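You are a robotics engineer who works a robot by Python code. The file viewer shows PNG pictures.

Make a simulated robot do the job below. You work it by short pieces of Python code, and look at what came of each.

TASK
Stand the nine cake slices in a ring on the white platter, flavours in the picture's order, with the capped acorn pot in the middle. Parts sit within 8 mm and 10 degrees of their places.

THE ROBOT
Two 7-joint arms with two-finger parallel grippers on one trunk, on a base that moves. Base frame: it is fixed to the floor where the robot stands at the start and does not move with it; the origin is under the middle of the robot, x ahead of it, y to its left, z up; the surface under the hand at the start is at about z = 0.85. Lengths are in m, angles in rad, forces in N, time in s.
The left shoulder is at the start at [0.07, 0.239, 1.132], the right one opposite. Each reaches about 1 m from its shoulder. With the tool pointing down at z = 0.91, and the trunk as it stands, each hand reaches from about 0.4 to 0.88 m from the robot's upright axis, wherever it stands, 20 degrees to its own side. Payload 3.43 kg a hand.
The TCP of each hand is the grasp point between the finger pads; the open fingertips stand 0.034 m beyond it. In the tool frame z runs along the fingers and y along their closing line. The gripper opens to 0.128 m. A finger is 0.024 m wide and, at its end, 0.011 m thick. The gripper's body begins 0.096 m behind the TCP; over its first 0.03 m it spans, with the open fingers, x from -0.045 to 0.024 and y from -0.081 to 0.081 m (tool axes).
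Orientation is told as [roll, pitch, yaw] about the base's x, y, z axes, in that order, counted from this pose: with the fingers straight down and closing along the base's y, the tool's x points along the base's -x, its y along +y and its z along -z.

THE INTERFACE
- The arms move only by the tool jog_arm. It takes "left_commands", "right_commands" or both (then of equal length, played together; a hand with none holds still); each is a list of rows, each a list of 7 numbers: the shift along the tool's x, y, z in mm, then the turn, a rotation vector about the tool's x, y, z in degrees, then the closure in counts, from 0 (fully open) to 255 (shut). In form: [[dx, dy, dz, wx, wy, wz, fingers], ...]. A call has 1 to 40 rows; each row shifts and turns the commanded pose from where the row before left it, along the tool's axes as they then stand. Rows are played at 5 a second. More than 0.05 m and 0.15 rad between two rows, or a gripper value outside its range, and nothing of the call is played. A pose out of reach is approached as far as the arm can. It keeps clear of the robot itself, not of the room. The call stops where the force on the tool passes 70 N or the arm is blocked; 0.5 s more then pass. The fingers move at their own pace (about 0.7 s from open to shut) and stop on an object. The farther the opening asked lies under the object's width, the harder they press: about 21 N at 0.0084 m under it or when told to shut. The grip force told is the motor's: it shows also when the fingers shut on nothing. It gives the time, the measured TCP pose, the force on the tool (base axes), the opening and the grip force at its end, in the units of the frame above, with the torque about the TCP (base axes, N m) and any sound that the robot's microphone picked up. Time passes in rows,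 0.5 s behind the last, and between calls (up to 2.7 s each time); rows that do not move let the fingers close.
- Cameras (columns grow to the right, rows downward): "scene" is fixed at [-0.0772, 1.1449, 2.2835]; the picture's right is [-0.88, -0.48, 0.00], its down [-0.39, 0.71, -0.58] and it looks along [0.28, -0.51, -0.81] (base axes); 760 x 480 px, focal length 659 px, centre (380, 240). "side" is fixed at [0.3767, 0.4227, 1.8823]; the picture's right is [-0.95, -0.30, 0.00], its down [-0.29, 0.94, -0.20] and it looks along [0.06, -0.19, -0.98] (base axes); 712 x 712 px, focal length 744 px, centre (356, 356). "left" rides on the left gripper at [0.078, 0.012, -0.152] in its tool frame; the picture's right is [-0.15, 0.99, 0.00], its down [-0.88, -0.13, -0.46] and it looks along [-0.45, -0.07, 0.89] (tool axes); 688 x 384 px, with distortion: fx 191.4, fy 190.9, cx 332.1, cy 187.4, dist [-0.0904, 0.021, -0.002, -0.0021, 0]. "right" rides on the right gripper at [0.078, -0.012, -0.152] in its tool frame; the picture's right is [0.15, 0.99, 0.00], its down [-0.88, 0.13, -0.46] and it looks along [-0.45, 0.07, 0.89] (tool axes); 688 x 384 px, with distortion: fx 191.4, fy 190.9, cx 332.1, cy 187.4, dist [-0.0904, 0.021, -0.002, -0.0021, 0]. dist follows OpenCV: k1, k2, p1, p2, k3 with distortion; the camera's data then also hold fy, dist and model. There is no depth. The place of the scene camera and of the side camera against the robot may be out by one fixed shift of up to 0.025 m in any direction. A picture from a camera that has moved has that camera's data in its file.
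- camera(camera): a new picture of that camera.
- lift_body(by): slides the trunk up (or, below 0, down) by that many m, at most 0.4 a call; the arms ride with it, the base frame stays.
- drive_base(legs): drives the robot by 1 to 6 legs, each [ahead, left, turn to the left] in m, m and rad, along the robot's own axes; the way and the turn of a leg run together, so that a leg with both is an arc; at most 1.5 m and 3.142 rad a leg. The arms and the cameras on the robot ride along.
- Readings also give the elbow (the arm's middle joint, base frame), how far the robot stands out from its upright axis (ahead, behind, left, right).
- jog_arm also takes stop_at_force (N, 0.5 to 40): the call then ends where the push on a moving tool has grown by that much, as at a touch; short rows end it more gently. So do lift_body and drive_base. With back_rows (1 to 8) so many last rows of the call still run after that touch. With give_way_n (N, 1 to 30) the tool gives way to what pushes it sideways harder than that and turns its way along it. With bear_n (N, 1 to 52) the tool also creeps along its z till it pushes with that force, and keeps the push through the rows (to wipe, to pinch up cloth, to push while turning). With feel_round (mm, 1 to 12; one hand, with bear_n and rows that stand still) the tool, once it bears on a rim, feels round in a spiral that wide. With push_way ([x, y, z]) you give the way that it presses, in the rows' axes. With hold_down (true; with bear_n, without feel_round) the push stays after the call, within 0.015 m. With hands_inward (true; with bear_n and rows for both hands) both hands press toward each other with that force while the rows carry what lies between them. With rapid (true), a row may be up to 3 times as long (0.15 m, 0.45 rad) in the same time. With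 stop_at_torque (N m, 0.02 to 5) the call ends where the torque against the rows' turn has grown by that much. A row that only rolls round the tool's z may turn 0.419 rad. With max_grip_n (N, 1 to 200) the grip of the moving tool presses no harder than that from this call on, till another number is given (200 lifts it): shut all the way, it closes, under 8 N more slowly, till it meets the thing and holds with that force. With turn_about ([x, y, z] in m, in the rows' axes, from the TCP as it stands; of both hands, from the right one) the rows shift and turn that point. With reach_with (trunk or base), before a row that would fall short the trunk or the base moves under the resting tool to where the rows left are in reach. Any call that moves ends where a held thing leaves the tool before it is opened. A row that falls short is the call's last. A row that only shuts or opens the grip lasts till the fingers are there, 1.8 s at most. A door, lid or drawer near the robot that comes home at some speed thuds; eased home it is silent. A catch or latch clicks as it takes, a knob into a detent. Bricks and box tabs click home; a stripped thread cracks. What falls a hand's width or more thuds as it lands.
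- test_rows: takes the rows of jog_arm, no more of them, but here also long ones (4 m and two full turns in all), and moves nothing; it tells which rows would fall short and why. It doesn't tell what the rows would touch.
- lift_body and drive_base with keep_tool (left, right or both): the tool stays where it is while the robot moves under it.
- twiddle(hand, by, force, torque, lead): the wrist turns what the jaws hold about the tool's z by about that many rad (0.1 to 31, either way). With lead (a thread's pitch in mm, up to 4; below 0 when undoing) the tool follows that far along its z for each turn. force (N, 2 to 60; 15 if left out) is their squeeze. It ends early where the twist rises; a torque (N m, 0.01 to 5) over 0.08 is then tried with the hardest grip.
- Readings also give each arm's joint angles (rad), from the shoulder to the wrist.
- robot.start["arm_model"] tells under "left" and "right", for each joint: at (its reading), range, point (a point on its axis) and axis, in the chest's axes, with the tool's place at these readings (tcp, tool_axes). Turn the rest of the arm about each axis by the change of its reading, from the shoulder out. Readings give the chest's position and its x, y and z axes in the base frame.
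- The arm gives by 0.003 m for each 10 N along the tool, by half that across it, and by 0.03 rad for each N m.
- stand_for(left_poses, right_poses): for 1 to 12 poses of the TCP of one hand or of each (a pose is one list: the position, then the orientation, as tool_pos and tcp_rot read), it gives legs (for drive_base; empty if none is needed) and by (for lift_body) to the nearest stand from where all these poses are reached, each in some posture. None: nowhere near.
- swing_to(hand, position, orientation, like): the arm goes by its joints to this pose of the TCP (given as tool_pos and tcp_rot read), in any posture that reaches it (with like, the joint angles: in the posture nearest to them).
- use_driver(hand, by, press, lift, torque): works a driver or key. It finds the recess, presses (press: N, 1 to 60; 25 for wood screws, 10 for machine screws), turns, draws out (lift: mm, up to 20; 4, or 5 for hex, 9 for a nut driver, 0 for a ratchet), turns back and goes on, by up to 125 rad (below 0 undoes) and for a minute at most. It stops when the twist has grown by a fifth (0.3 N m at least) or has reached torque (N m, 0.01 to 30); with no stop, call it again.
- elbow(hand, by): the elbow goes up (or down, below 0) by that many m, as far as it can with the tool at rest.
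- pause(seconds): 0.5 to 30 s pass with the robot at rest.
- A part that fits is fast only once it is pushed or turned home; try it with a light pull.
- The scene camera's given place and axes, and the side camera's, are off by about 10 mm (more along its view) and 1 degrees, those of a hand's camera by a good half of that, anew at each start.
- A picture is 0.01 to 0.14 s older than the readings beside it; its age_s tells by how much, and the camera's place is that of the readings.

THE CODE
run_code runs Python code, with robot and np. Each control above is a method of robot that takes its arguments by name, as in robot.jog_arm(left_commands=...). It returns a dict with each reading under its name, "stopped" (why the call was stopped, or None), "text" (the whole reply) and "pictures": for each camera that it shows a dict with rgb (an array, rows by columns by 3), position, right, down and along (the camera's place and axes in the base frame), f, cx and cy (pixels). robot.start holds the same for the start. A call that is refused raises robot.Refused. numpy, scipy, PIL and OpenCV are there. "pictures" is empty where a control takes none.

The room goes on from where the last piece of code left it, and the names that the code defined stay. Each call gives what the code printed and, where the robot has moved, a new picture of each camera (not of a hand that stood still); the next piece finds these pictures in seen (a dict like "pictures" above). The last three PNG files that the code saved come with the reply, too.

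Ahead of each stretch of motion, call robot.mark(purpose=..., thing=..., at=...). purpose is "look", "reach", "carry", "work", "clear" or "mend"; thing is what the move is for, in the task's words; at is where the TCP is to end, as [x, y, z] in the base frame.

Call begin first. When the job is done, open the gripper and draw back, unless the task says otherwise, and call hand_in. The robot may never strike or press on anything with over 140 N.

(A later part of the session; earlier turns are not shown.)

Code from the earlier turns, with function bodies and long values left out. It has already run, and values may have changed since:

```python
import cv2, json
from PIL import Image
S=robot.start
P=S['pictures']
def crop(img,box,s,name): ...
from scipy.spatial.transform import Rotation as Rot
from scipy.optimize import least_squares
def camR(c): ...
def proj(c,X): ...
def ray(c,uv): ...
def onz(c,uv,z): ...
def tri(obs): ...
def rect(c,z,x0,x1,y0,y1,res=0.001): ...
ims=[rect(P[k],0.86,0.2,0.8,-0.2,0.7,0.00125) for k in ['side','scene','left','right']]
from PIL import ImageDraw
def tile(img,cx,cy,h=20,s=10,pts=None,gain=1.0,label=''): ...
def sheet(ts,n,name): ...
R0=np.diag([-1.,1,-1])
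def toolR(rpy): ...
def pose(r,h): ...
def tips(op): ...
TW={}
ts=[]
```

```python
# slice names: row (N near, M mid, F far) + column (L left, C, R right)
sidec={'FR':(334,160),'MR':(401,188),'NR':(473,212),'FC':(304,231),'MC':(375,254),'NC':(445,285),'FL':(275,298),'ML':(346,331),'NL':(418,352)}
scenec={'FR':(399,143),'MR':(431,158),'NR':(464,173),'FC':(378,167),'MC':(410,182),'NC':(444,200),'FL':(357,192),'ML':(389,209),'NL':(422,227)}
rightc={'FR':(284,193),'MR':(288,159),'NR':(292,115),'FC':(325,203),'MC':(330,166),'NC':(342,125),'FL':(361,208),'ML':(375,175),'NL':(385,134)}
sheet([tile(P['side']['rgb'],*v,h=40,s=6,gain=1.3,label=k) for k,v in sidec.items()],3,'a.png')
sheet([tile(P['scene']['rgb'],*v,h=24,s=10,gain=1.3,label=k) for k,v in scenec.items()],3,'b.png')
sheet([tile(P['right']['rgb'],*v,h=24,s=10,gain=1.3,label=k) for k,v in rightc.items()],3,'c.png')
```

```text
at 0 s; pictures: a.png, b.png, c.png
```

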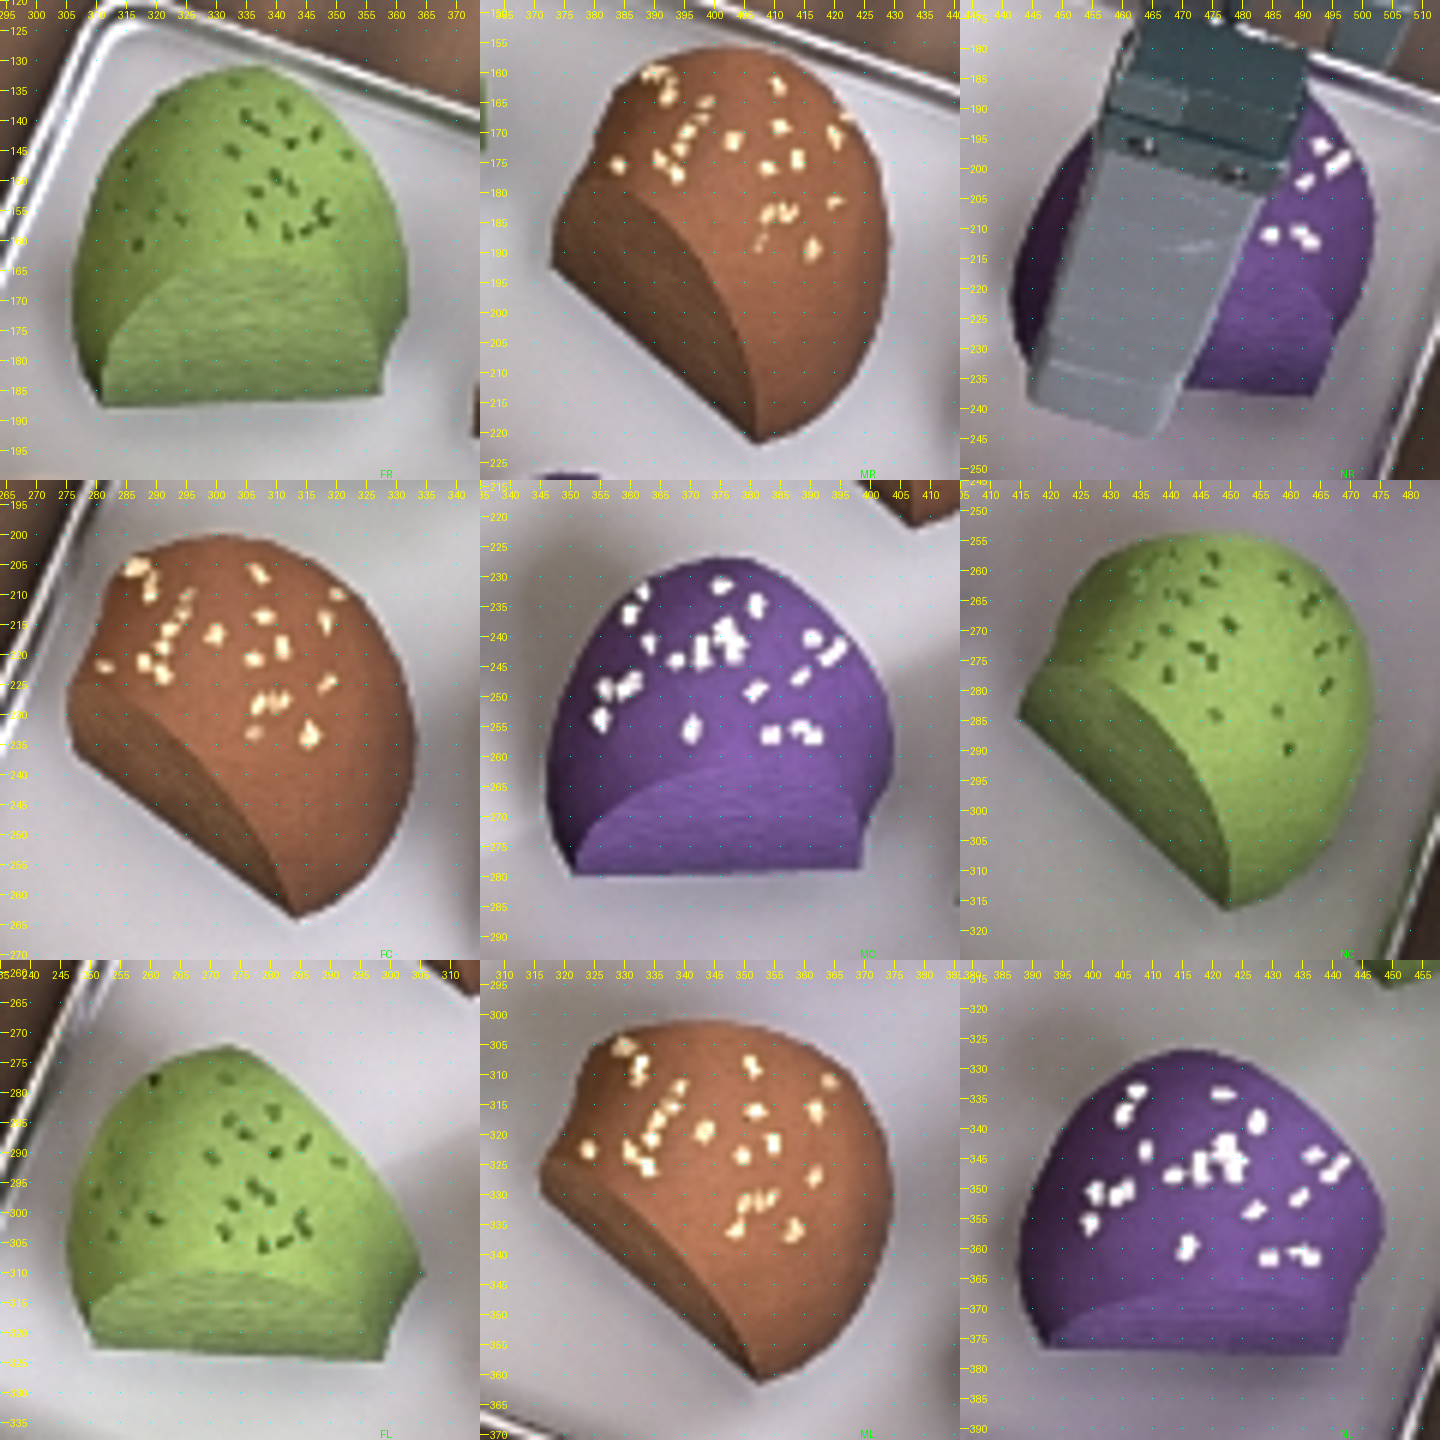

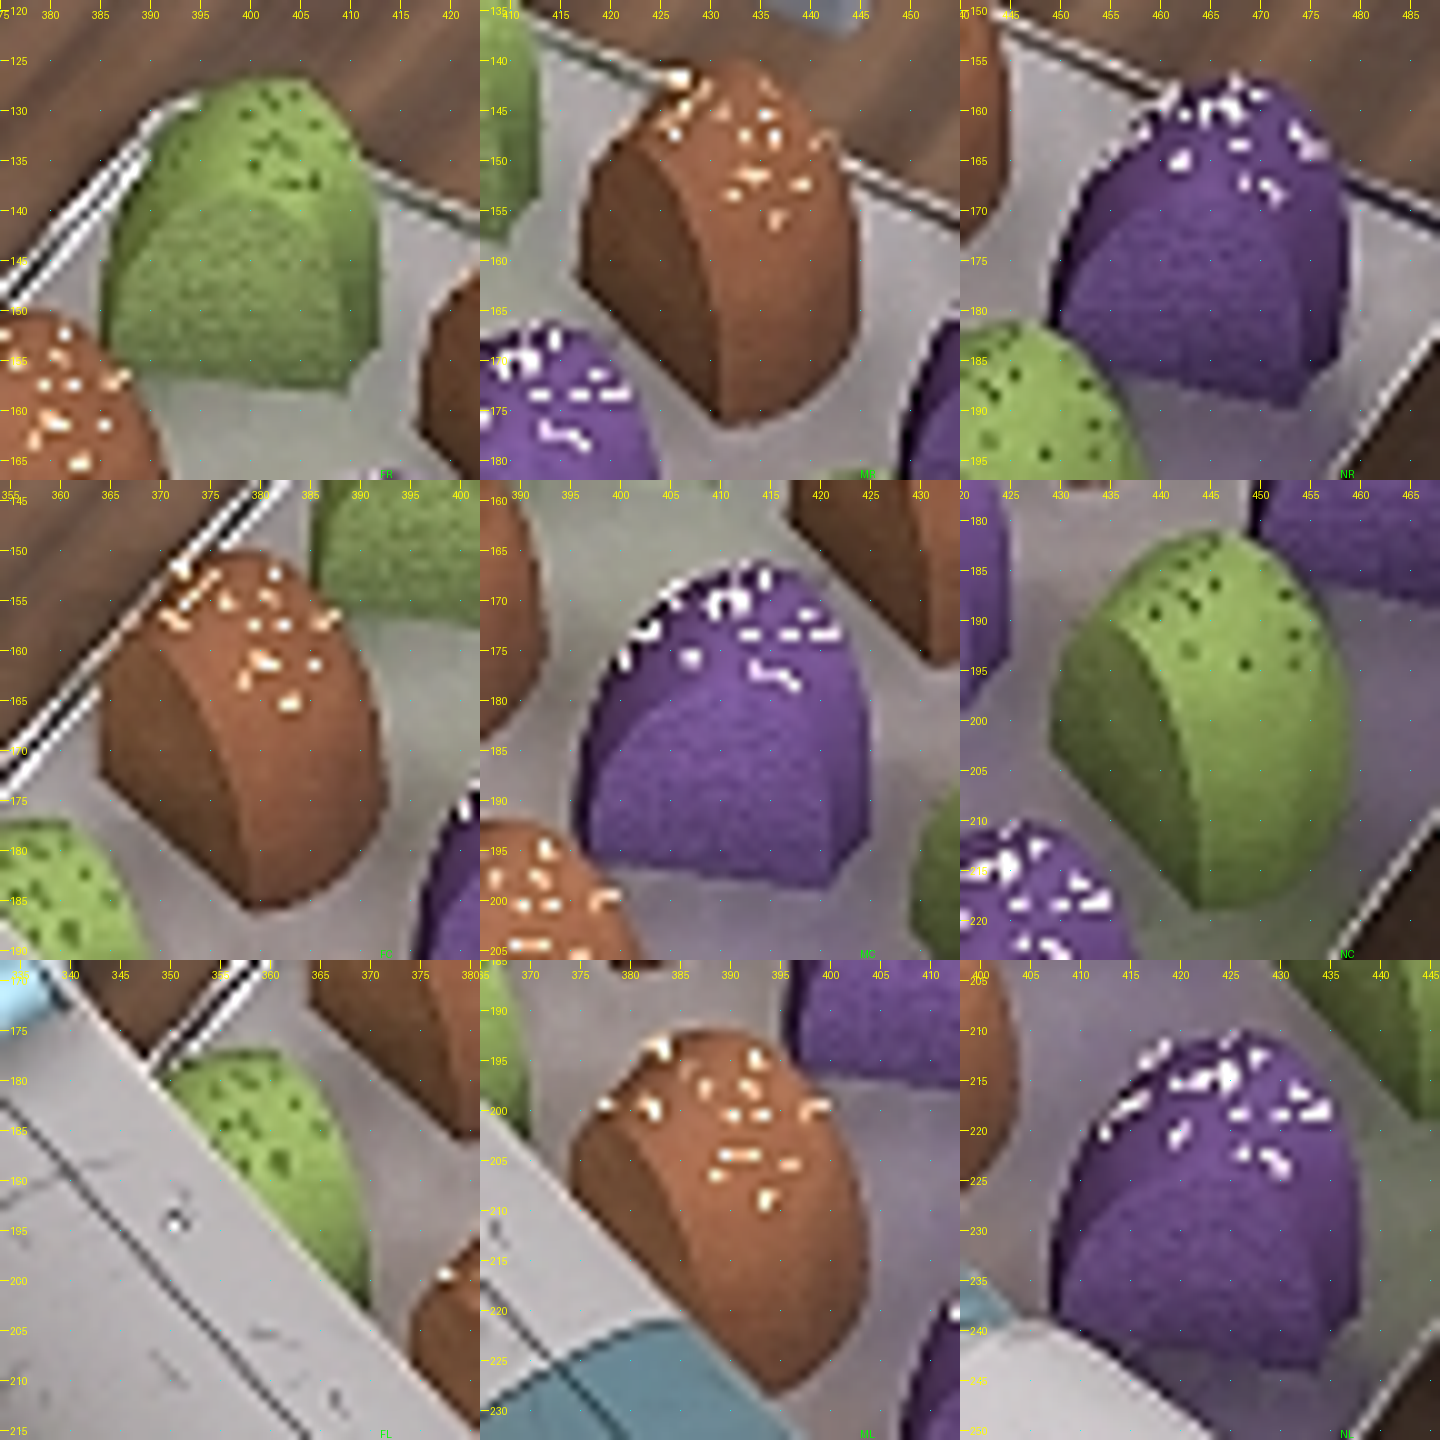

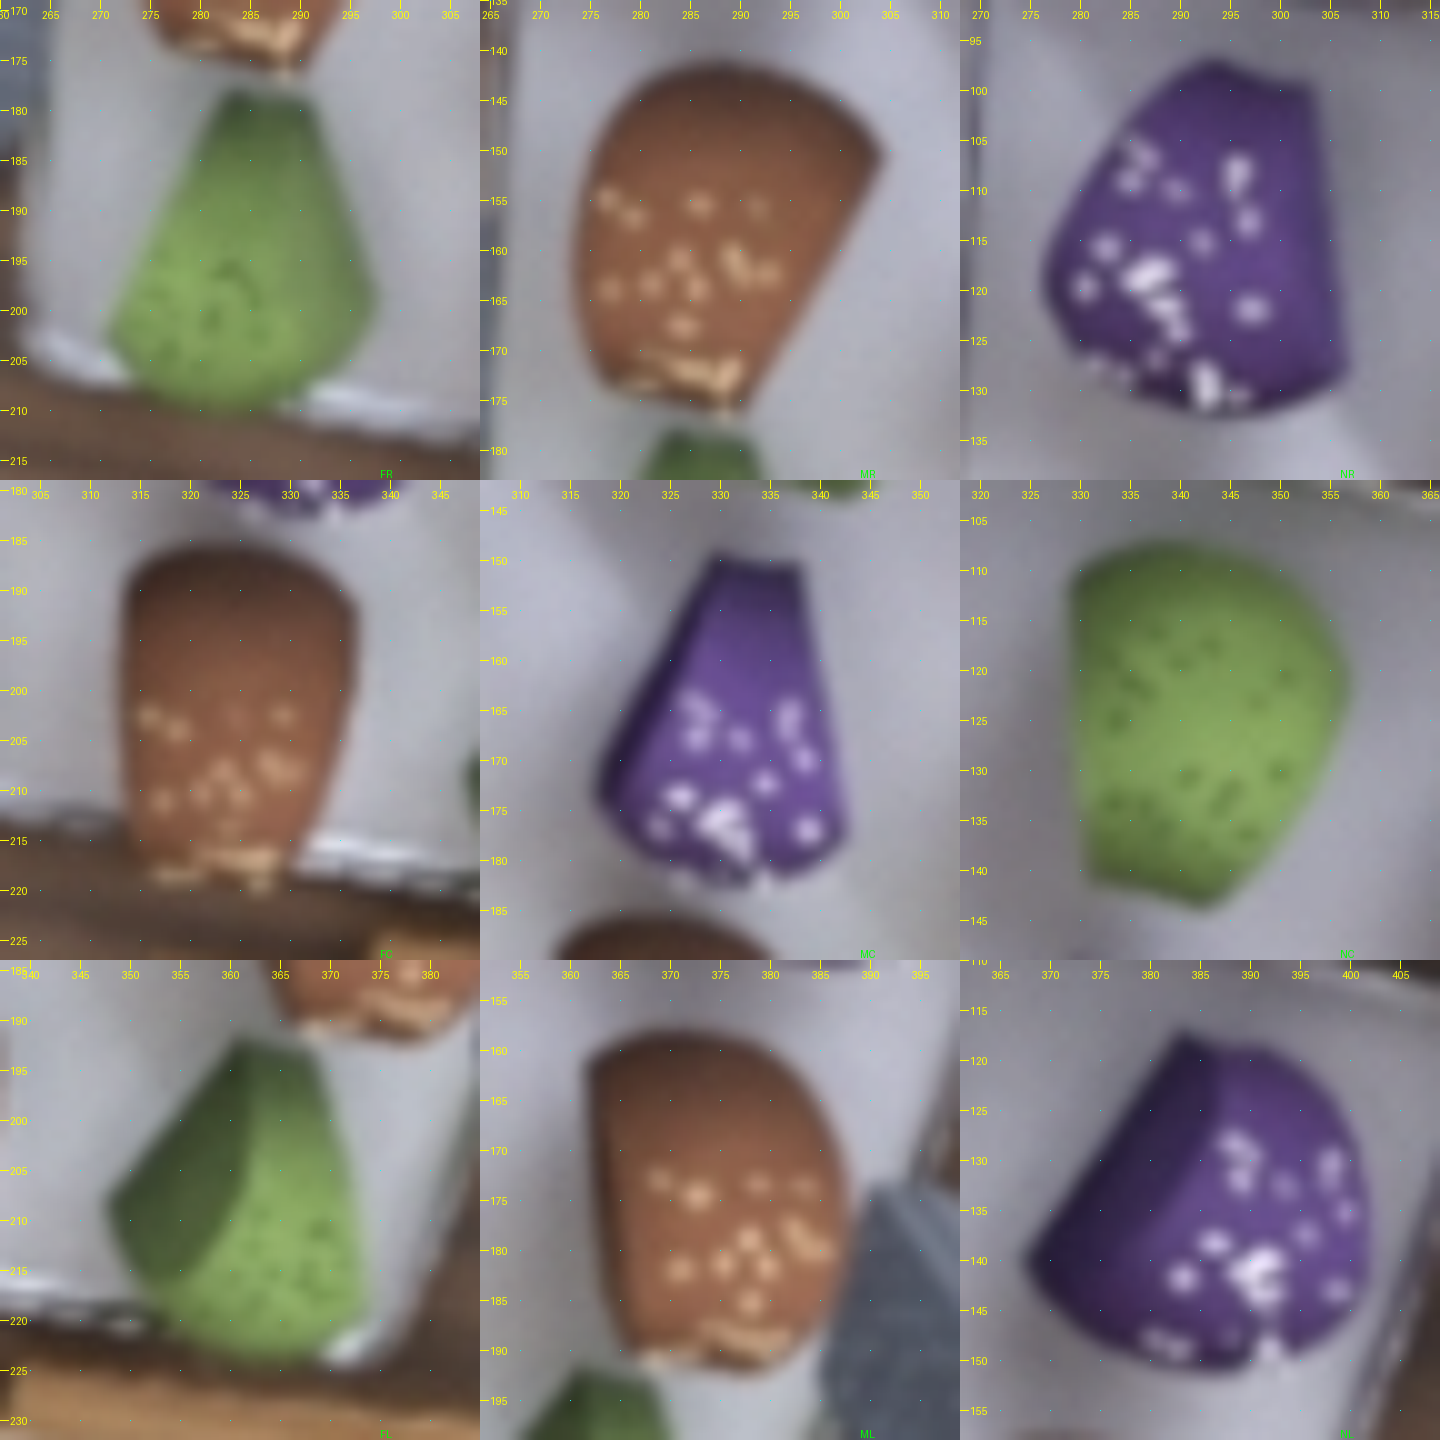

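```python
obsC={'side':{'FR':{'O+':(310.7,187.8),'I+':(357.7,185.6)},'NR':{'I+':(492,238)},'MC':{'O+':(350.3,280),'I+':(398.5,278.8),'u1':(370.3,255.3),'u2':(381.2,234.8),'u3':(375.3,231.5)},
 'FL':{'O+':(250.3,322.5),'I+':(299,324.8),'I-':(305.5,310)},'NL':{'O+':(392,376.7),'I+':(441.3,377.8),'u1':(416,360),'u2':(427.5,338.8),'u3':(421.8,334.2)},
 'MR':{'I-':(373,192.5),'O-':(407.3,222)},'FC':{'I-':(276.2,236),'O-':(313.5,264.2)},'NC':{'I-':(414.7,284.3),'O-':(449.7,316.7)},'ML':{'I-':(316,329),'O-':(352.7,361.7)}},
'scene':{'FR':{'I+':(409.5,158.3),'I-':(413,153.3)},'NR':{'I+':(473.7,189.8),'I-':(477.7,185),'u1':(462,165)},'MC':{'I+':(420.8,198.9),'I-':(425,193.5),'u1':(407,175.7),'u2':(414.5,167.8)},
 'NL':{'I+':(434,244.2),'I-':(438,238.5),'u1':(419.7,220.3),'u2':(427.7,212.3)},'MR':{'I-':(416.8,162),'O-':(431,176.7)},'FC':{'I-':(363.8,172),'O-':(379.2,186)},'NC':{'I-':(429.2,202.5),'O-':(443.8,218.8)}},
'right':{'FR':{'I-':(282.7,177.8),'I+':(290.7,178.8)},'NR':{'I-':(293.7,96.5),'I+':(303.3,98.8),'O+':(307,127.8),'u1':(297.2,121.9),'u2':(282.7,115.7),'u3':(280.5,119.6)},
 'MC':{'I-':(329.5,149),'I+':(338.3,149.8),'u1':(338.8,177),'u2':(326,173.6),'u3':(323.8,176.6)},'FL':{'I-':(360.7,191.7),'O-':(347.3,208.5)},
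 'NL':{'I-':(382.8,116.8),'O-':(367,140.5),'u1':(398.7,143),'u2':(386.5,138.2),'u3':(383.3,141.7)},'MR':{'O-':(304.7,150.3)},'ML':{'O+':(361.2,161)}},
'left':{'NL':{'u1':(559/3.5,10+398/3.5),'I+':(628/3.5,10+303/3.5),'O+':(704/3.5,10+410/3.5)},'MC':{'u1':(474/3.5,10+610/3.5),'I+':(537/3.5,10+505/3.5)},'NR':{'u1':(145/3.5,10+443/3.5),'I+':(285/3.5,10+349/3.5)}}}
# (cam, hand, sx, sy, outer, uv)
obsF=[('left','left',1,-1,0,(271.3,171.7)),('left','left',-1,-1,0,(276.7,188.5)),('left','left',1,1,0,(393,154.5)),('left','left',-1,1,0,(393,171.5)),
('right','right',1,-1,0,(265,156)),('right','right',-1,-1,0,(265,173)),('right','right',1,1,0,(390,173.3)),('right','right',-1,1,0,(384.7,190)),
('right','left',1,-1,1,(511,213)),('right','left',-1,-1,1,(505,222)),('right','left',1,1,0,(568.5,219.5)),('right','left',-1,1,0,(560.5,228.3)),
('side','right',-1,1,1,(444.3,238.5)),('side','right',1,1,1,(465,245)),
('scene','right',-1,1,1,(435,135.3)),('scene','right',1,1,1,(444,138)),('scene','right',-1,-1,0,(461,99.3)),('scene','right',1,-1,0,(469.5,102)),('scene','left',-1,1,1,(306,281.5)),('scene','left',1,1,1,(315,286))]
def corr(c,d):
    # d: shift (cam axes, m) and rotation (cam axes)
    R=camR(c); c2=dict(c); c2['position']=c['position']+R.T@d[:3]
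    R2=Rot.from_rotvec(d[3:6]).as_matrix().T@R
    c2['right'],c2['down'],c2['along']=R2; return c2
def samp(img,uv):
    uv=np.asarray(uv)-0.5; sh=uv.shape[:-1]; u=uv.reshape(-1,2)
    from scipy.ndimage import map_coordinates
    return np.stack([map_coordinates(img[...,k].astype(float),[u[:,1],u[:,0]],order=1,mode='nearest') for k in range(3)],-1).reshape(*sh,3)
def edges(img,uv,n,w=3,thr=8,sign=0):
    ts=np.arange(-w-1,w+1.01,0.25)
    pr=samp(img,uv[:,None,:]+ts[None,:,None]*n[:,None,:])
    dd=(pr[:,8:]-pr[:,:-8])/2
    g=np.linalg.norm(dd,axis=2) if sign==0 else sign*dd.sum(2)/1.73
    tt=ts[4:-4]; k=g.argmax(1); ok=(g.max(1)>thr)&(k>0)&(k<len(tt)-1)
    ww=np.clip(g-0.6*g.max(1)[:,None],0,None)*(abs(tt[None]-tt[k][:,None])<2)
    t=(ww*tt).sum(1)/(ww.sum(1)+1e-9)
    return uv+t[:,None]*n,ok
def circ(x,y,z,r,n=90):
    a=np.linspace(0,2*np.pi,n,endpoint=False); return np.c_[x+r*np.cos(a),y+r*np.sin(a),np.full(n,z)]
def circ_edges(c,x,y,z,r,w=3,thr=8,sign=0,n=90):
    uv=proj(c,circ(x,y,z,r,n)); t=np.roll(uv,-1,0)-np.roll(uv,1,0); nn=np.c_[t[:,1],-t[:,0]]; nn/=np.linalg.norm(nn,axis=1)[:,None]
    if ((uv-uv.mean(0))*nn).sum()<0: nn=-nn
    e,ok=edges(c['rgb'],uv,nn,w,thr,sign); return e[ok]
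def circ_res(c,e,x,y,z,r):
    X=onz(c,e,z); d=X[:,:2]-[x,y]; L=np.linalg.norm(d,axis=1)
    Y=np.c_[[x,y]+d/L[:,None]*r,np.full(len(L),z)]
    return np.sign(L-r)*np.linalg.norm(proj(c,Y)-e,axis=1)
def Rz(a): return np.array([[np.cos(a),-np.sin(a),0],[np.sin(a),np.cos(a),0],[0,0,1]])
class PV:
    def __init__(s,d): s.k=list(d); s.n=[len(np.atleast_1d(d[k])) for k in s.k]; s.x=np.concatenate([np.atleast_1d(d[k]) for k in s.k]).astype(float)
    def un(s,x):
        o={};i=0
        for k,n in zip(s.k,s.n): o[k]=x[i:i+n]; i+=n
        return o
names=list(sidec)
par={k:np.zeros(6) for k in P}
for n in names:
    X=onz(P['right'],rightc[n],0.88)[0]; th=0 if n in('FR','NR','MC','FL','NL') else np.pi
    par[n]=np.array([X[0]-0.07*np.cos(th),X[1],th])
par.update(zt=[0.853],I=[0.033,0.011],O=[0.1,0.035],u1=[0.08,0.01,0.07],u2=[0.07,-0.01,0.07],u3=[0.08,-0.01,0.07],fw=[0.0105,0.008],plat=[0.4,0.483,0.865,0.147])
def spt(p,n,k):
    if k[0] in 'IO': v=np.array([p[k[0]][0],p[k[0]][1]*(1 if k[1]=='+' else -1),0])
    else: v=p[k]
    return np.array([p[n][0],p[n][1],p['zt'][0]])+Rz(p[n][2])@v
PE={}
def res0(p):
    r=[];C={k:corr(P[k],p[k]) for k in P}
    for k in P:
        s=[0.006]*3+[0.011]*3 if k in('left','right') else [0.018,0.018,0.025]+[0.018]*3
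        r+=list(p[k]/s)
        for n,o in obsC[k].items():
            for q,uv in o.items(): r+=list((proj(C[k],spt(p,n,q))[0]-uv)/0.4)
        if k in PE: r+=list(circ_res(C[k],PE[k],*p['plat'])/0.7)
    for k,h,sx,sy,o,uv in obsF:
        t,R=pose(S,h); X=t+R@[sx*p['fw'][0],sy*(0.064+o*p['fw'][1]),0.034]
        r+=list((proj(C[k],X)[0]-uv)/0.9)
    r.append((p['I'][1]/p['I'][0]-p['O'][1]/p['O'][0])*100)
    return np.array(r)
pv=PV(par); sol=least_squares(lambda x:res0(pv.un(x)),pv.x,loss='soft_l1',x_scale=0.01); par=pv.un(sol.x)
for it in range(2):
    C={k:corr(P[k],par[k]) for k in P}
    PE={k:circ_edges(C[k],*par['plat'],w=6 if it==0 else 1.5,thr=40,sign=-1) for k in P}
    pv=PV(par); sol=least_squares(lambda x:res0(pv.un(x)),pv.x,loss='soft_l1',x_scale=0.01); par=pv.un(sol.x)
sd=pv.un(np.sqrt(np.diag(np.linalg.inv(sol.jac.T@sol.jac))))
for k in par: print(k,par[k],sd[k])
print(np.sqrt((sol.fun**2).mean()),{k:len(v) for k,v in PE.items()}); print(sol.fun[-41:])
print(np.degrees(np.arctan2(par['O'][1],par['O'][0])))
```

```text
scene [-0.0021  0.0166  0.0121  0.007  -0.0193 -0.0126] [0.0078 0.0066 0.0053 0.0041 0.0049 0.0028]
right [ 0.0037  0.0014  0.0022  0.0116  0.002  -0.0017] [0.0009 0.0012 0.0012 0.0046 0.0028 0.0025]
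left [ 0.0001  0.001  -0.0008  0.0061  0.0015  0.0024] [0.0009 0.0013 0.0015 0.0054 0.0031 0.0028]
side [ 0.009   0.0056  0.0014  0.0051 -0.0055 -0.0105] [0.0045 0.0044 0.003  0.0046 0.0052 0.0029]
FR [ 0.4822 -0.0395  0.019 ] [0.0026 0.0015 0.0133]
MR [ 0.5207 -0.0391  3.0441] [0.0026 0.0017 0.0149]
NR [ 0.2681 -0.0177 -0.1096] [0.0023 0.0014 0.0139]
FC [0.6351 0.0725 3.13  ] [0.0027 0.0015 0.0145]
MC [ 0.381   0.0807 -0.0064] [0.0023 0.0011 0.0105]
NC [0.4197 0.0768 3.0173] [0.0024 0.0014 0.0139]
FL [ 0.4949  0.1916 -0.0758] [0.0024 0.0011 0.0105]
ML [0.5339 0.1854 3.0603] [0.0025 0.0015 0.0141]
NL [ 0.2803  0.2016 -0.0466] [0.0021 0.001  0.0098]
zt [0.8522] [0.0017]
I [0.0325 0.0115] [0.0018 0.0002]
O [0.0977 0.0348] [0.0019 0.0004]
u1 [0.0746 0.0179 0.0797] [0.0019 0.0005 0.0009]
u2 [ 0.0695 -0.0131  0.0833] [0.0018 0.0005 0.0013]
u3 [ 0.0788 -0.0169  0.0798] [0.0018 0.0006 0.0017]
fw [0.0103 0.0112] [0.0004 0.0012]
plat [0.5124 0.6578 0.5713 0.2757] [0.0045 0.004  0.007  0.0042]
0.5480307076202842 {'scene': 1, 'right': 14, 'left': 0, 'side': 1}
[ 0.4987 -0.3036  0.3921 -0.0648 -0.3966 -0.3925 -0.1304  1.1586  0.2887 -0.3238  0.3978  1.7812 -0.2517 -0.3727 -0.1685  0.4031 -0.4422  0.0519 -0.1184
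 -0.3441 -0.2309  0.7219  0.6977 -0.2163  1.2943  0.4654 -0.0194 -0.2182  0.4796 -0.7029 -0.693  -0.2375  0.5032 -0.3494 -0.3902 -0.1893  0.8776  0.4596
 -0.1745 -0.082  -0.    ]
19.58144584901422
at 0 s; pictures: none, as the robot has not moved
```

```python
C={k:corr(P[k],par[k]) for k in P}
rc=tri([(C['side'],(110+849/4,420+516/4)),(C['scene'],(180+688/4,50+1023/4)),(C['left'],(1121/3.5,10+374/3.5)),(C['right'],(250+1128/5,70+483/5))]); print(rc)
print('cap knob',tri([(C['side'],(110+147/4,420+288/4)),(C['scene'],(180+358/4,50+838/4)),(C['left'],(1180/3.5,10+750/3.5))]))
par['plat']=np.array([rc[0][0],rc[0][1],0.865,0.146])
for it in range(3):
    C={k:corr(P[k],par[k]) for k in P}
    PE={k:circ_edges(C[k],*par['plat'],w=5 if it==0 else 1.5,thr=25,sign=-1) for k in P}
    pv=PV(par); sol=least_squares(lambda x:res0(pv.un(x)),pv.x,loss='soft_l1',x_scale=0.01); par=pv.un(sol.x)
sd=pv.un(np.sqrt(np.diag(np.linalg.inv(sol.jac.T@sol.jac))))
for k in par: print(k,par[k],sd[k])
print(np.sqrt((sol.fun**2).mean()),{k:len(v) for k,v in PE.items()}); print(sol.fun[-41:])
C={k:corr(P[k],par[k]) for k in P}
x,y,z,r=par['plat']
ims=[rect(C[k],z,x-0.16,x+0.16,y-0.16,y+0.16,0.0005)[:640,:640].copy() for k in ['side','scene','left','right']]
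for im in ims:
    for rr in (0.02,0.03,0.12): 
        for a in np.arange(0,360,15): cv2.circle(im,(int(round(320+rr/0.0005*np.cos(np.radians(a)))),int(round(320+rr/0.0005*np.sin(np.radians(a))))),1,(255,0,0),-1)
sheet(ims,2,'a.png')
```

```text
(array([0.3975, 0.4835, 0.8638]), [array([0.3, 0. ]), array([0.3, 0.4]), array([-0.2, -0.3]), array([-0.2,  0.7])])
cap knob (array([0.6393, 0.4838, 0.8904]), [array([-0.2, -0.6]), array([0.4, 0.2]), array([0.4, 0.3])])
scene [-0.0048  0.0138  0.0141  0.0058 -0.0174 -0.0128] [0.0056 0.0054 0.0036 0.0034 0.0035 0.0023]
right [ 0.0044  0.0019  0.0016  0.0132  0.0003 -0.0017] [0.0008 0.0009 0.0012 0.003  0.0023 0.0021]
left [ 0.0001  0.0021 -0.0016  0.0117  0.0022  0.0009] [0.0008 0.0011 0.0011 0.0042 0.0025 0.0021]
side [ 0.008   0.0027 -0.      0.0026 -0.0037 -0.0107] [0.0037 0.0036 0.0016 0.0037 0.0042 0.0021]
FR [ 0.4814 -0.0397  0.0191] [0.0023 0.0013 0.0131]
MR [ 0.5198 -0.0394  3.0449] [0.0023 0.0016 0.0148]
NR [ 0.2674 -0.0181 -0.1065] [0.0021 0.0012 0.014 ]
FC [0.6342 0.0722 3.1308] [0.0023 0.0014 0.0143]
MC [ 0.3803  0.0804 -0.0074] [0.0021 0.001  0.0103]
NC [0.4189 0.0764 3.0182] [0.0021 0.0013 0.0137]
FL [ 0.4942  0.1913 -0.0763] [0.0021 0.0009 0.0102]
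ML [0.5331 0.1852 3.0613] [0.0022 0.0013 0.0137]
NL [ 0.2796  0.201  -0.0443] [0.002  0.0009 0.0096]
zt [0.8529] [0.0016]
I [0.0324 0.0115] [0.0018 0.0002]
O [0.0977 0.0348] [0.0019 0.0004]
u1 [0.0748 0.0179 0.0795] [0.0018 0.0005 0.0008]
u2 [ 0.0696 -0.0131  0.0836] [0.0018 0.0005 0.0013]
u3 [ 0.0788 -0.0169  0.0803] [0.0018 0.0006 0.0016]
fw [0.0104 0.0102] [0.0004 0.001 ]
plat [0.3972 0.4836 0.8676 0.1452] [0.001  0.0008 0.0012 0.0003]
0.3769681232633986 {'scene': 65, 'right': 90, 'left': 90, 'side': 63}
[ 0.7152 -0.2964  0.5341 -0.0148 -0.7682 -0.1174 -0.4889  1.4377  0.2206 -0.3797  0.34    1.7314 -0.7288 -0.5076 -0.6084  0.3085  0.0919  0.1581  0.4023
 -0.2006  0.0031  0.7965  0.912  -0.0959  1.1198  0.6933 -0.1708  0.0362  0.6018 -0.7594 -0.5283 -0.2703  0.3749 -0.1768 -0.4766  0.0082  0.9384  0.6305
 -0.0645  0.1142 -0.    ]
at 0 s; pictures: a.png
```

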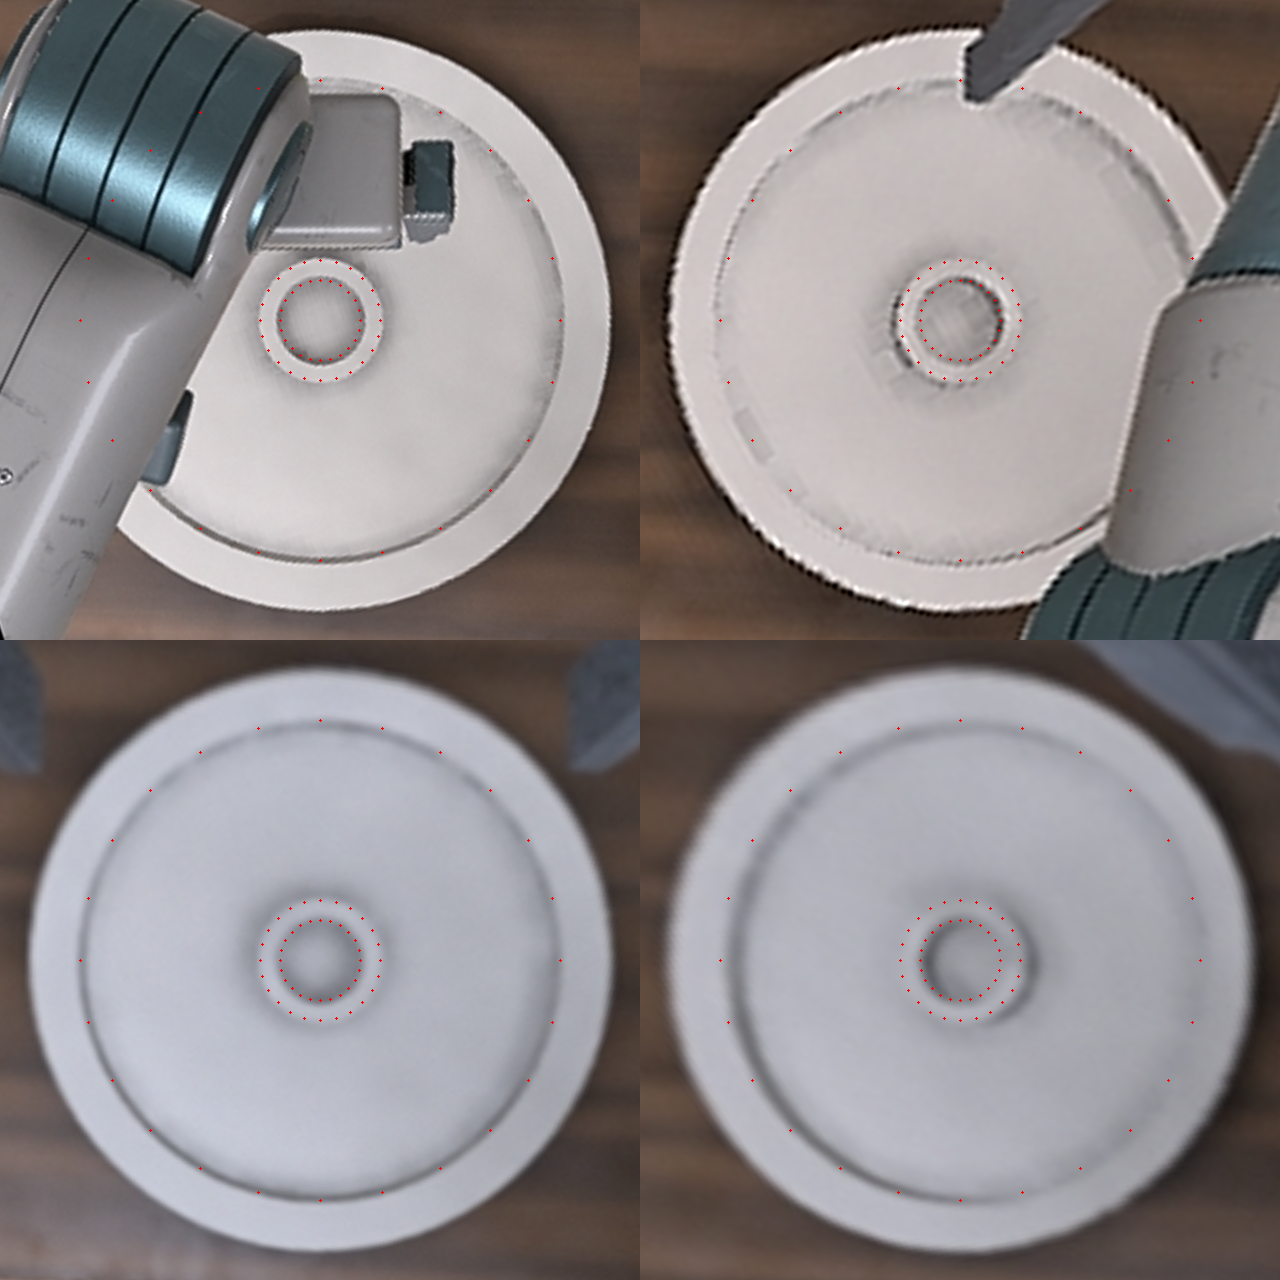

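```python
def mesh(sh,nu=13,nt=31):
    a,r0,R0,dR,H0,dH,e1,e2,q,sk=sh
    u=np.linspace(-1,1,nu)[:,None]; t=np.linspace(0,np.pi,nt)[None]
    b=1-np.abs(u)**q
    ro=R0+dR*b; H=H0+dH*b
    s=np.abs(np.sin(t))**e2
    r=(ro+r0)/2+(ro-r0)/2*np.sign(np.cos(t))*np.abs(np.cos(t))**e1+sk*s
    z=H*s
    return np.stack([r*np.cos(a*u),r*np.sin(a*u),z],-1)
def place(M,q,z): return M.reshape(-1,3)@Rz(q[2]).T+[q[0],q[1],z]
from scipy.spatial import ConvexHull
def hullpts(uv,step=2.5):
    h=uv[ConvexHull(uv).vertices]; h2=np.vstack([h,h[:1]]); d=np.diff(h2,axis=0); L=np.linalg.norm(d,axis=1); s=np.r_[0,np.cumsum(L)]
    ss=np.arange(0,s[-1],max(step,s[-1]/90)); i=np.searchsorted(s,ss,side='right')-1
    return h2[i]+d[i]*((ss-s[i])/L[i])[:,None], np.c_[d[i,1],-d[i,0]]/L[i][:,None], h
flav={'FR':'g','MR':'c','NR':'u','FC':'c','MC':'u','NC':'g','FL':'g','ML':'c','NL':'u'}
def iscol(px,f):
    r,g,b=px[...,0],px[...,1],px[...,2]
    if f=='g': return (g>r*1.05)&(g>b*1.25)
    if f=='u': return (b>g*1.35)&(r>g*1.05)
    if f=='c': return (r>g*1.25)&(r>b*1.55)
def sil_edges(c,X,f,others=(),w=2.5,thr=9):
    pts,n,h=hullpts(proj(c,X))
    e,ok=edges(c['rgb'],pts,n,w,thr)
    ok&=iscol(samp(c['rgb'],e-2.5*n),f)&~iscol(samp(c['rgb'],e+2.5*n),f)
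    Hh,Ww=c['rgb'].shape[:2]; ok&=(e[:,0]>3)&(e[:,1]>3)&(e[:,0]<Ww-3)&(e[:,1]<Hh-3)
    D=np.linalg.norm(X.mean(0)-c['position'])
    for Y in others:
        if np.linalg.norm(Y.mean(0)-c['position'])<D:
            if ((Y-c['position'])@camR(c)[2]).min()<0.02: continue
            hh=hullpts(proj(c,Y))[2].astype('f')
            ok&=np.array([cv2.pointPolygonTest(hh,(float(a),float(b)),True)<-2 for a,b in e])
    return e[ok],n[ok]
def sil_res(c,X,e,n): return (e*n).sum(1)-(proj(c,X)@n.T).max(0)
par['sh']=np.array([0.342,0.0344,0.1037,0.009,0.066,0.02,0.9,0.9,2,0.0])
SE={}
def res1(p):
    r=[res0(p)]; M=mesh(p['sh']); C={k:corr(P[k],p[k]) for k in P}
    for (k,n),(e,nn) in SE.items():
        if len(e): r.append(sil_res(C[k],place(M,p[n],p['zt'][0]),e,nn)/0.7)
    r.append((M[-1,0,:2]-p['O'])/0.0005); r.append((M[-1,-1,:2]-p['I'])/0.0005)
    return np.concatenate(r)
for it in range(3):
    C={k:corr(P[k],par[k]) for k in P}; M=mesh(par['sh']); W={n:place(M,par[n],par['zt'][0]) for n in names}
    SE={(k,n):sil_edges(C[k],W[n],flav[n],[W[m] for m in names if m!=n],w=[4,2,1.5][it]) for k in P for n in names}
    pv=PV(par); sol=least_squares(lambda x:res1(pv.un(x)),pv.x,loss='soft_l1',x_scale='jac',max_nfev=15); par=pv.un(sol.x)
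sd=pv.un(np.sqrt(np.diag(np.linalg.inv(sol.jac.T@sol.jac))))
for k in par: print(k,par[k],sd[k])
print(np.sqrt((sol.fun**2).mean()))
C={k:corr(P[k],par[k]) for k in P}; M=mesh(par['sh']); W={n:place(M,par[n],par['zt'][0]) for n in names}
def overlay(c,box,s,hulls=(),lines=(),pts=None,gain=1.2):
    im=Image.fromarray(np.clip(c['rgb']*gain,0,255).astype('uint8')).crop(box); im=im.resize((int(im.width*s),int(im.height*s)),Image.BICUBIC); d=ImageDraw.Draw(im)
    T=lambda uv:[tuple(v) for v in (uv-box[:2])*s]
    for X in hulls:
        if ((X-c['position'])@camR(c)[2]).min()<0.02: continue
        h=hullpts(proj(c,X))[2]; d.line(T(np.vstack([h,h[:1]])),fill=(255,0,0))
    for X in lines: d.line(T(proj(c,X)),fill=(0,255,255))
    if pts is not None:
        for a,b in T(proj(c,pts)): d.ellipse([a-2,b-2,a+2,b+2],fill=(255,255,0))
    return im
ln=[place(M[i],par[n],par['zt'][0]) for n in names for i in (0,-1)]
overlay(C['side'],(230,110,520,400),5,W.values(),ln).save('a.png')
overlay(C['left'],(0,80,260,250),5,W.values(),ln).save('b.png')
print(M[6,::2][:,[0,2]]); print(M[0,::2])
```

```text
scene [-0.0053  0.0134  0.0148  0.0058 -0.0174 -0.011 ] [0.0042 0.0038 0.0033 0.0023 0.0025 0.0018]
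right [ 0.0046  0.0016  0.0011  0.0123 -0.0009  0.0005] [0.0007 0.0008 0.001  0.0021 0.0017 0.0018]
left [ 0.      0.0001 -0.0023  0.004   0.0024  0.0015] [0.0008 0.0007 0.0009 0.0018 0.0016 0.0017]
side [ 0.0071  0.0031  0.0003  0.003  -0.0034 -0.0088] [0.0023 0.0022 0.0015 0.0023 0.0025 0.0018]
FR [ 0.4803 -0.0401  0.0212] [0.0011 0.001  0.0086]
MR [ 0.5211 -0.0394  3.0452] [0.0013 0.001  0.0073]
NR [ 0.2665 -0.0176 -0.1116] [0.0011 0.0009 0.0082]
FC [0.635  0.0722 3.1253] [0.0013 0.001  0.007 ]
MC [ 0.3796  0.0803 -0.0076] [0.001  0.0008 0.0058]
NC [0.4203 0.0769 3.0204] [0.0011 0.0008 0.0067]
FL [ 0.4936  0.191  -0.0759] [0.001  0.0007 0.0057]
ML [0.5343 0.1857 3.0611] [0.0011 0.0008 0.007 ]
NL [ 0.2792  0.2013 -0.0439] [0.0009 0.0007 0.0056]
zt [0.8524] [0.0012]
I [0.0335 0.0115] [0.0007 0.0002]
O [0.0985 0.0346] [0.0008 0.0002]
u1 [0.0757 0.0179 0.0799] [0.0008 0.0004 0.0005]
u2 [ 0.0705 -0.0132  0.0838] [0.0008 0.0004 0.0011]
u3 [ 0.0798 -0.0169  0.0801] [0.0008 0.0005 0.0014]
fw [0.0104 0.0104] [0.0004 0.0009]
plat [0.3983 0.4836 0.868  0.1451] [0.0007 0.0007 0.0012 0.0003]
sh [ 0.3425  0.0364  0.1038  0.0103  0.0777  0.0044  1.0512  0.7913  2.7307 -0.0031] [0.0031 0.0007 0.0008 0.0002 0.0005 0.0009 0.0497 0.0269 0.1165 0.0003]
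0.4138269449595799
[[0.114  0.    ]
 [0.1123 0.0237]
 [0.109  0.0403]
 [0.1043 0.0539]
 [0.0982 0.0649]
 [0.0912 0.0733]
 [0.0836 0.0789]
 [0.0758 0.0818]
 [0.0685 0.0818]
 [0.061  0.0789]
 [0.0537 0.0733]
 [0.0473 0.0649]
 [0.0421 0.0539]
 [0.0384 0.0403]
 [0.0364 0.0237]
 [0.0364 0.    ]]
[[ 0.0978 -0.0349  0.    ]
 [ 0.0962 -0.0343  0.0224]
 [ 0.0935 -0.0333  0.0382]
 [ 0.0895 -0.0319  0.0511]
 [ 0.0845 -0.0301  0.0615]
 [ 0.0787 -0.0281  0.0694]
 [ 0.0725 -0.0258  0.0747]
 [ 0.0661 -0.0236  0.0774]
 [ 0.0602 -0.0215  0.0774]
 [ 0.054  -0.0193  0.0747]
 [ 0.0481 -0.0172  0.0694]
 [ 0.0429 -0.0153  0.0615]
 [ 0.0387 -0.0138  0.0511]
 [ 0.0357 -0.0127  0.0382]
 [ 0.0342 -0.0122  0.0224]
 [ 0.0343 -0.0122  0.    ]]
at 0 s; pictures: a.png, b.png
```

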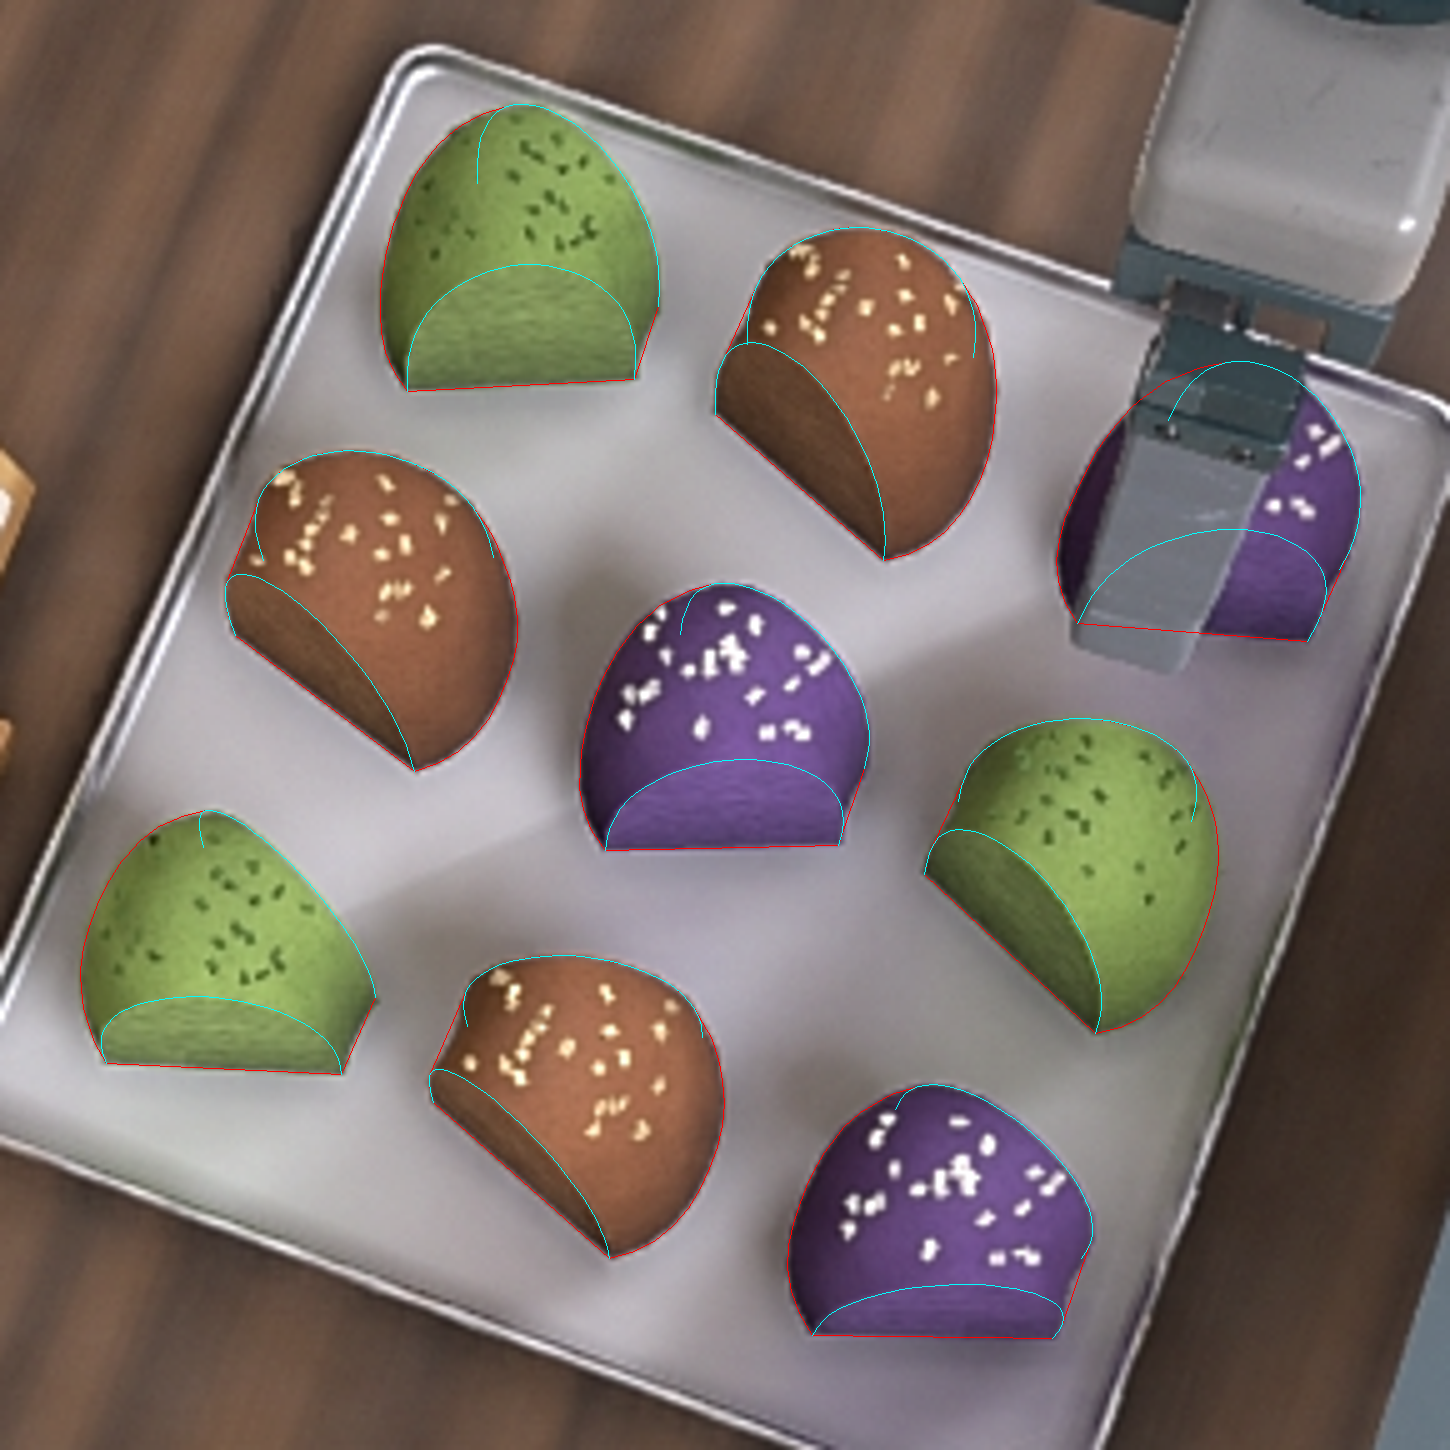

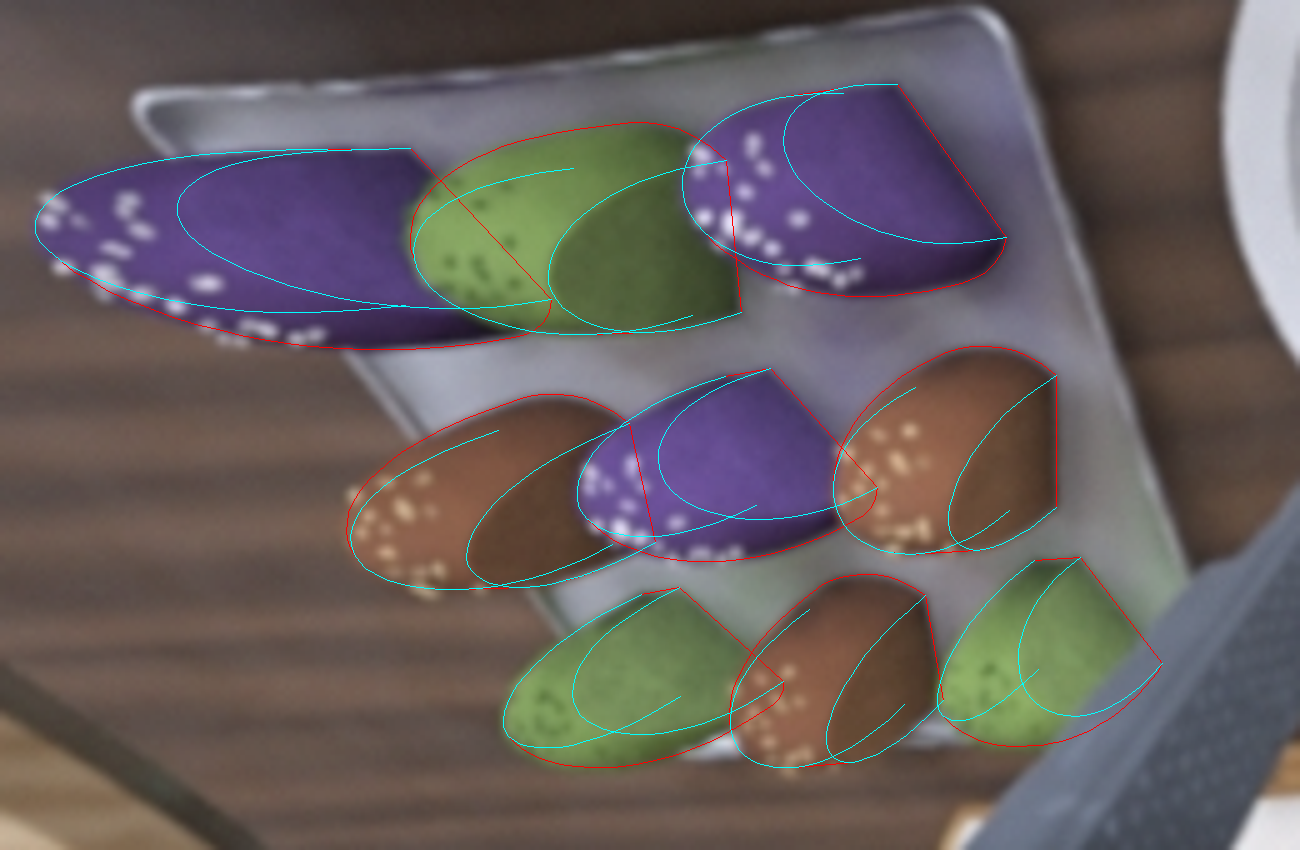

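```python
ts=[tile(P['side']['rgb'],178,138,h=40,s=6,gain=1.4,label='pot'),tile(P['scene']['rgb'],332,122,h=24,s=10,gain=1.4),tile(P['right']['rgb'],303,240,h=24,s=10,gain=1.5),
tile(P['side']['rgb'],148,490,h=40,s=6,gain=1.8,label='cap'),tile(P['scene']['rgb'],268,264,h=24,s=10,gain=1.8),tile(P['left']['rgb'],337,220,h=24,s=10,gain=1.8),
tile(P['side']['rgb'],100,75,h=24,s=10,gain=1.1,label='sign'),tile(P['side']['rgb'],230,208,h=24,s=10,gain=1.1),tile(P['scene']['rgb'],304,66,h=24,s=10,gain=1.1)]
sheet(ts,3,'a.png')
TR=tri([(C['side'],(308/3,50+83/3)),(C['scene'],(180+501/4,50+64/4))]);print('TR',TR)
BR=tri([(C['side'],(698/3,50+481/3)),(C['scene'],(180+653/4,50+427/4)),(C['right'],(250+343/5,70+799/5))]);print('BR',BR)
BL=tri([(C['side'],(353/3,50+1311/3)),(C['scene'],(180+297/4,50+836/4)),(C['left'],(1199/3.5,10+778/3.5))]);print('BL',BL)
ex=(BR[0]-BL[0]); ey=TR[0]-BR[0]; Lx,Ly=np.linalg.norm(ex),np.linalg.norm(ey); print(Lx,Ly,ex/Lx,ey/Ly,ex@ey/Lx/Ly)
a,b=np.meshgrid(np.arange(-0.02,Lx+0.02,0.0004),np.arange(Ly+0.02,-0.02,-0.0004))
X=BL[0]+a.reshape(-1,1)*ex/Lx+b.reshape(-1,1)*ey/Ly
Image.fromarray(samp(P['side']['rgb'],proj(C['side'],X).reshape(*a.shape,2)).astype('uint8')).save('b.png')
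```

```text
TR (array([0.7766, 0.0672, 1.1493]), [array([-0.9, -0.1]), array([0.4, 0.1])])
BR (array([0.6755, 0.0702, 0.8642]), [array([-1.5, -0.1]), array([0.8, 0.3]), array([0. , 0.1])])
BL (array([0.685 , 0.4911, 0.8697]), [array([-0.2,  0.1]), array([0.4, 0.8]), array([-0.3,  0.7])])
0.4209964137772291 0.30247502195528636 [-0.0225 -0.9997 -0.013 ] [ 0.3343 -0.0101  0.9424] -0.009641301936858465
at 0 s; pictures: a.png, b.png
```

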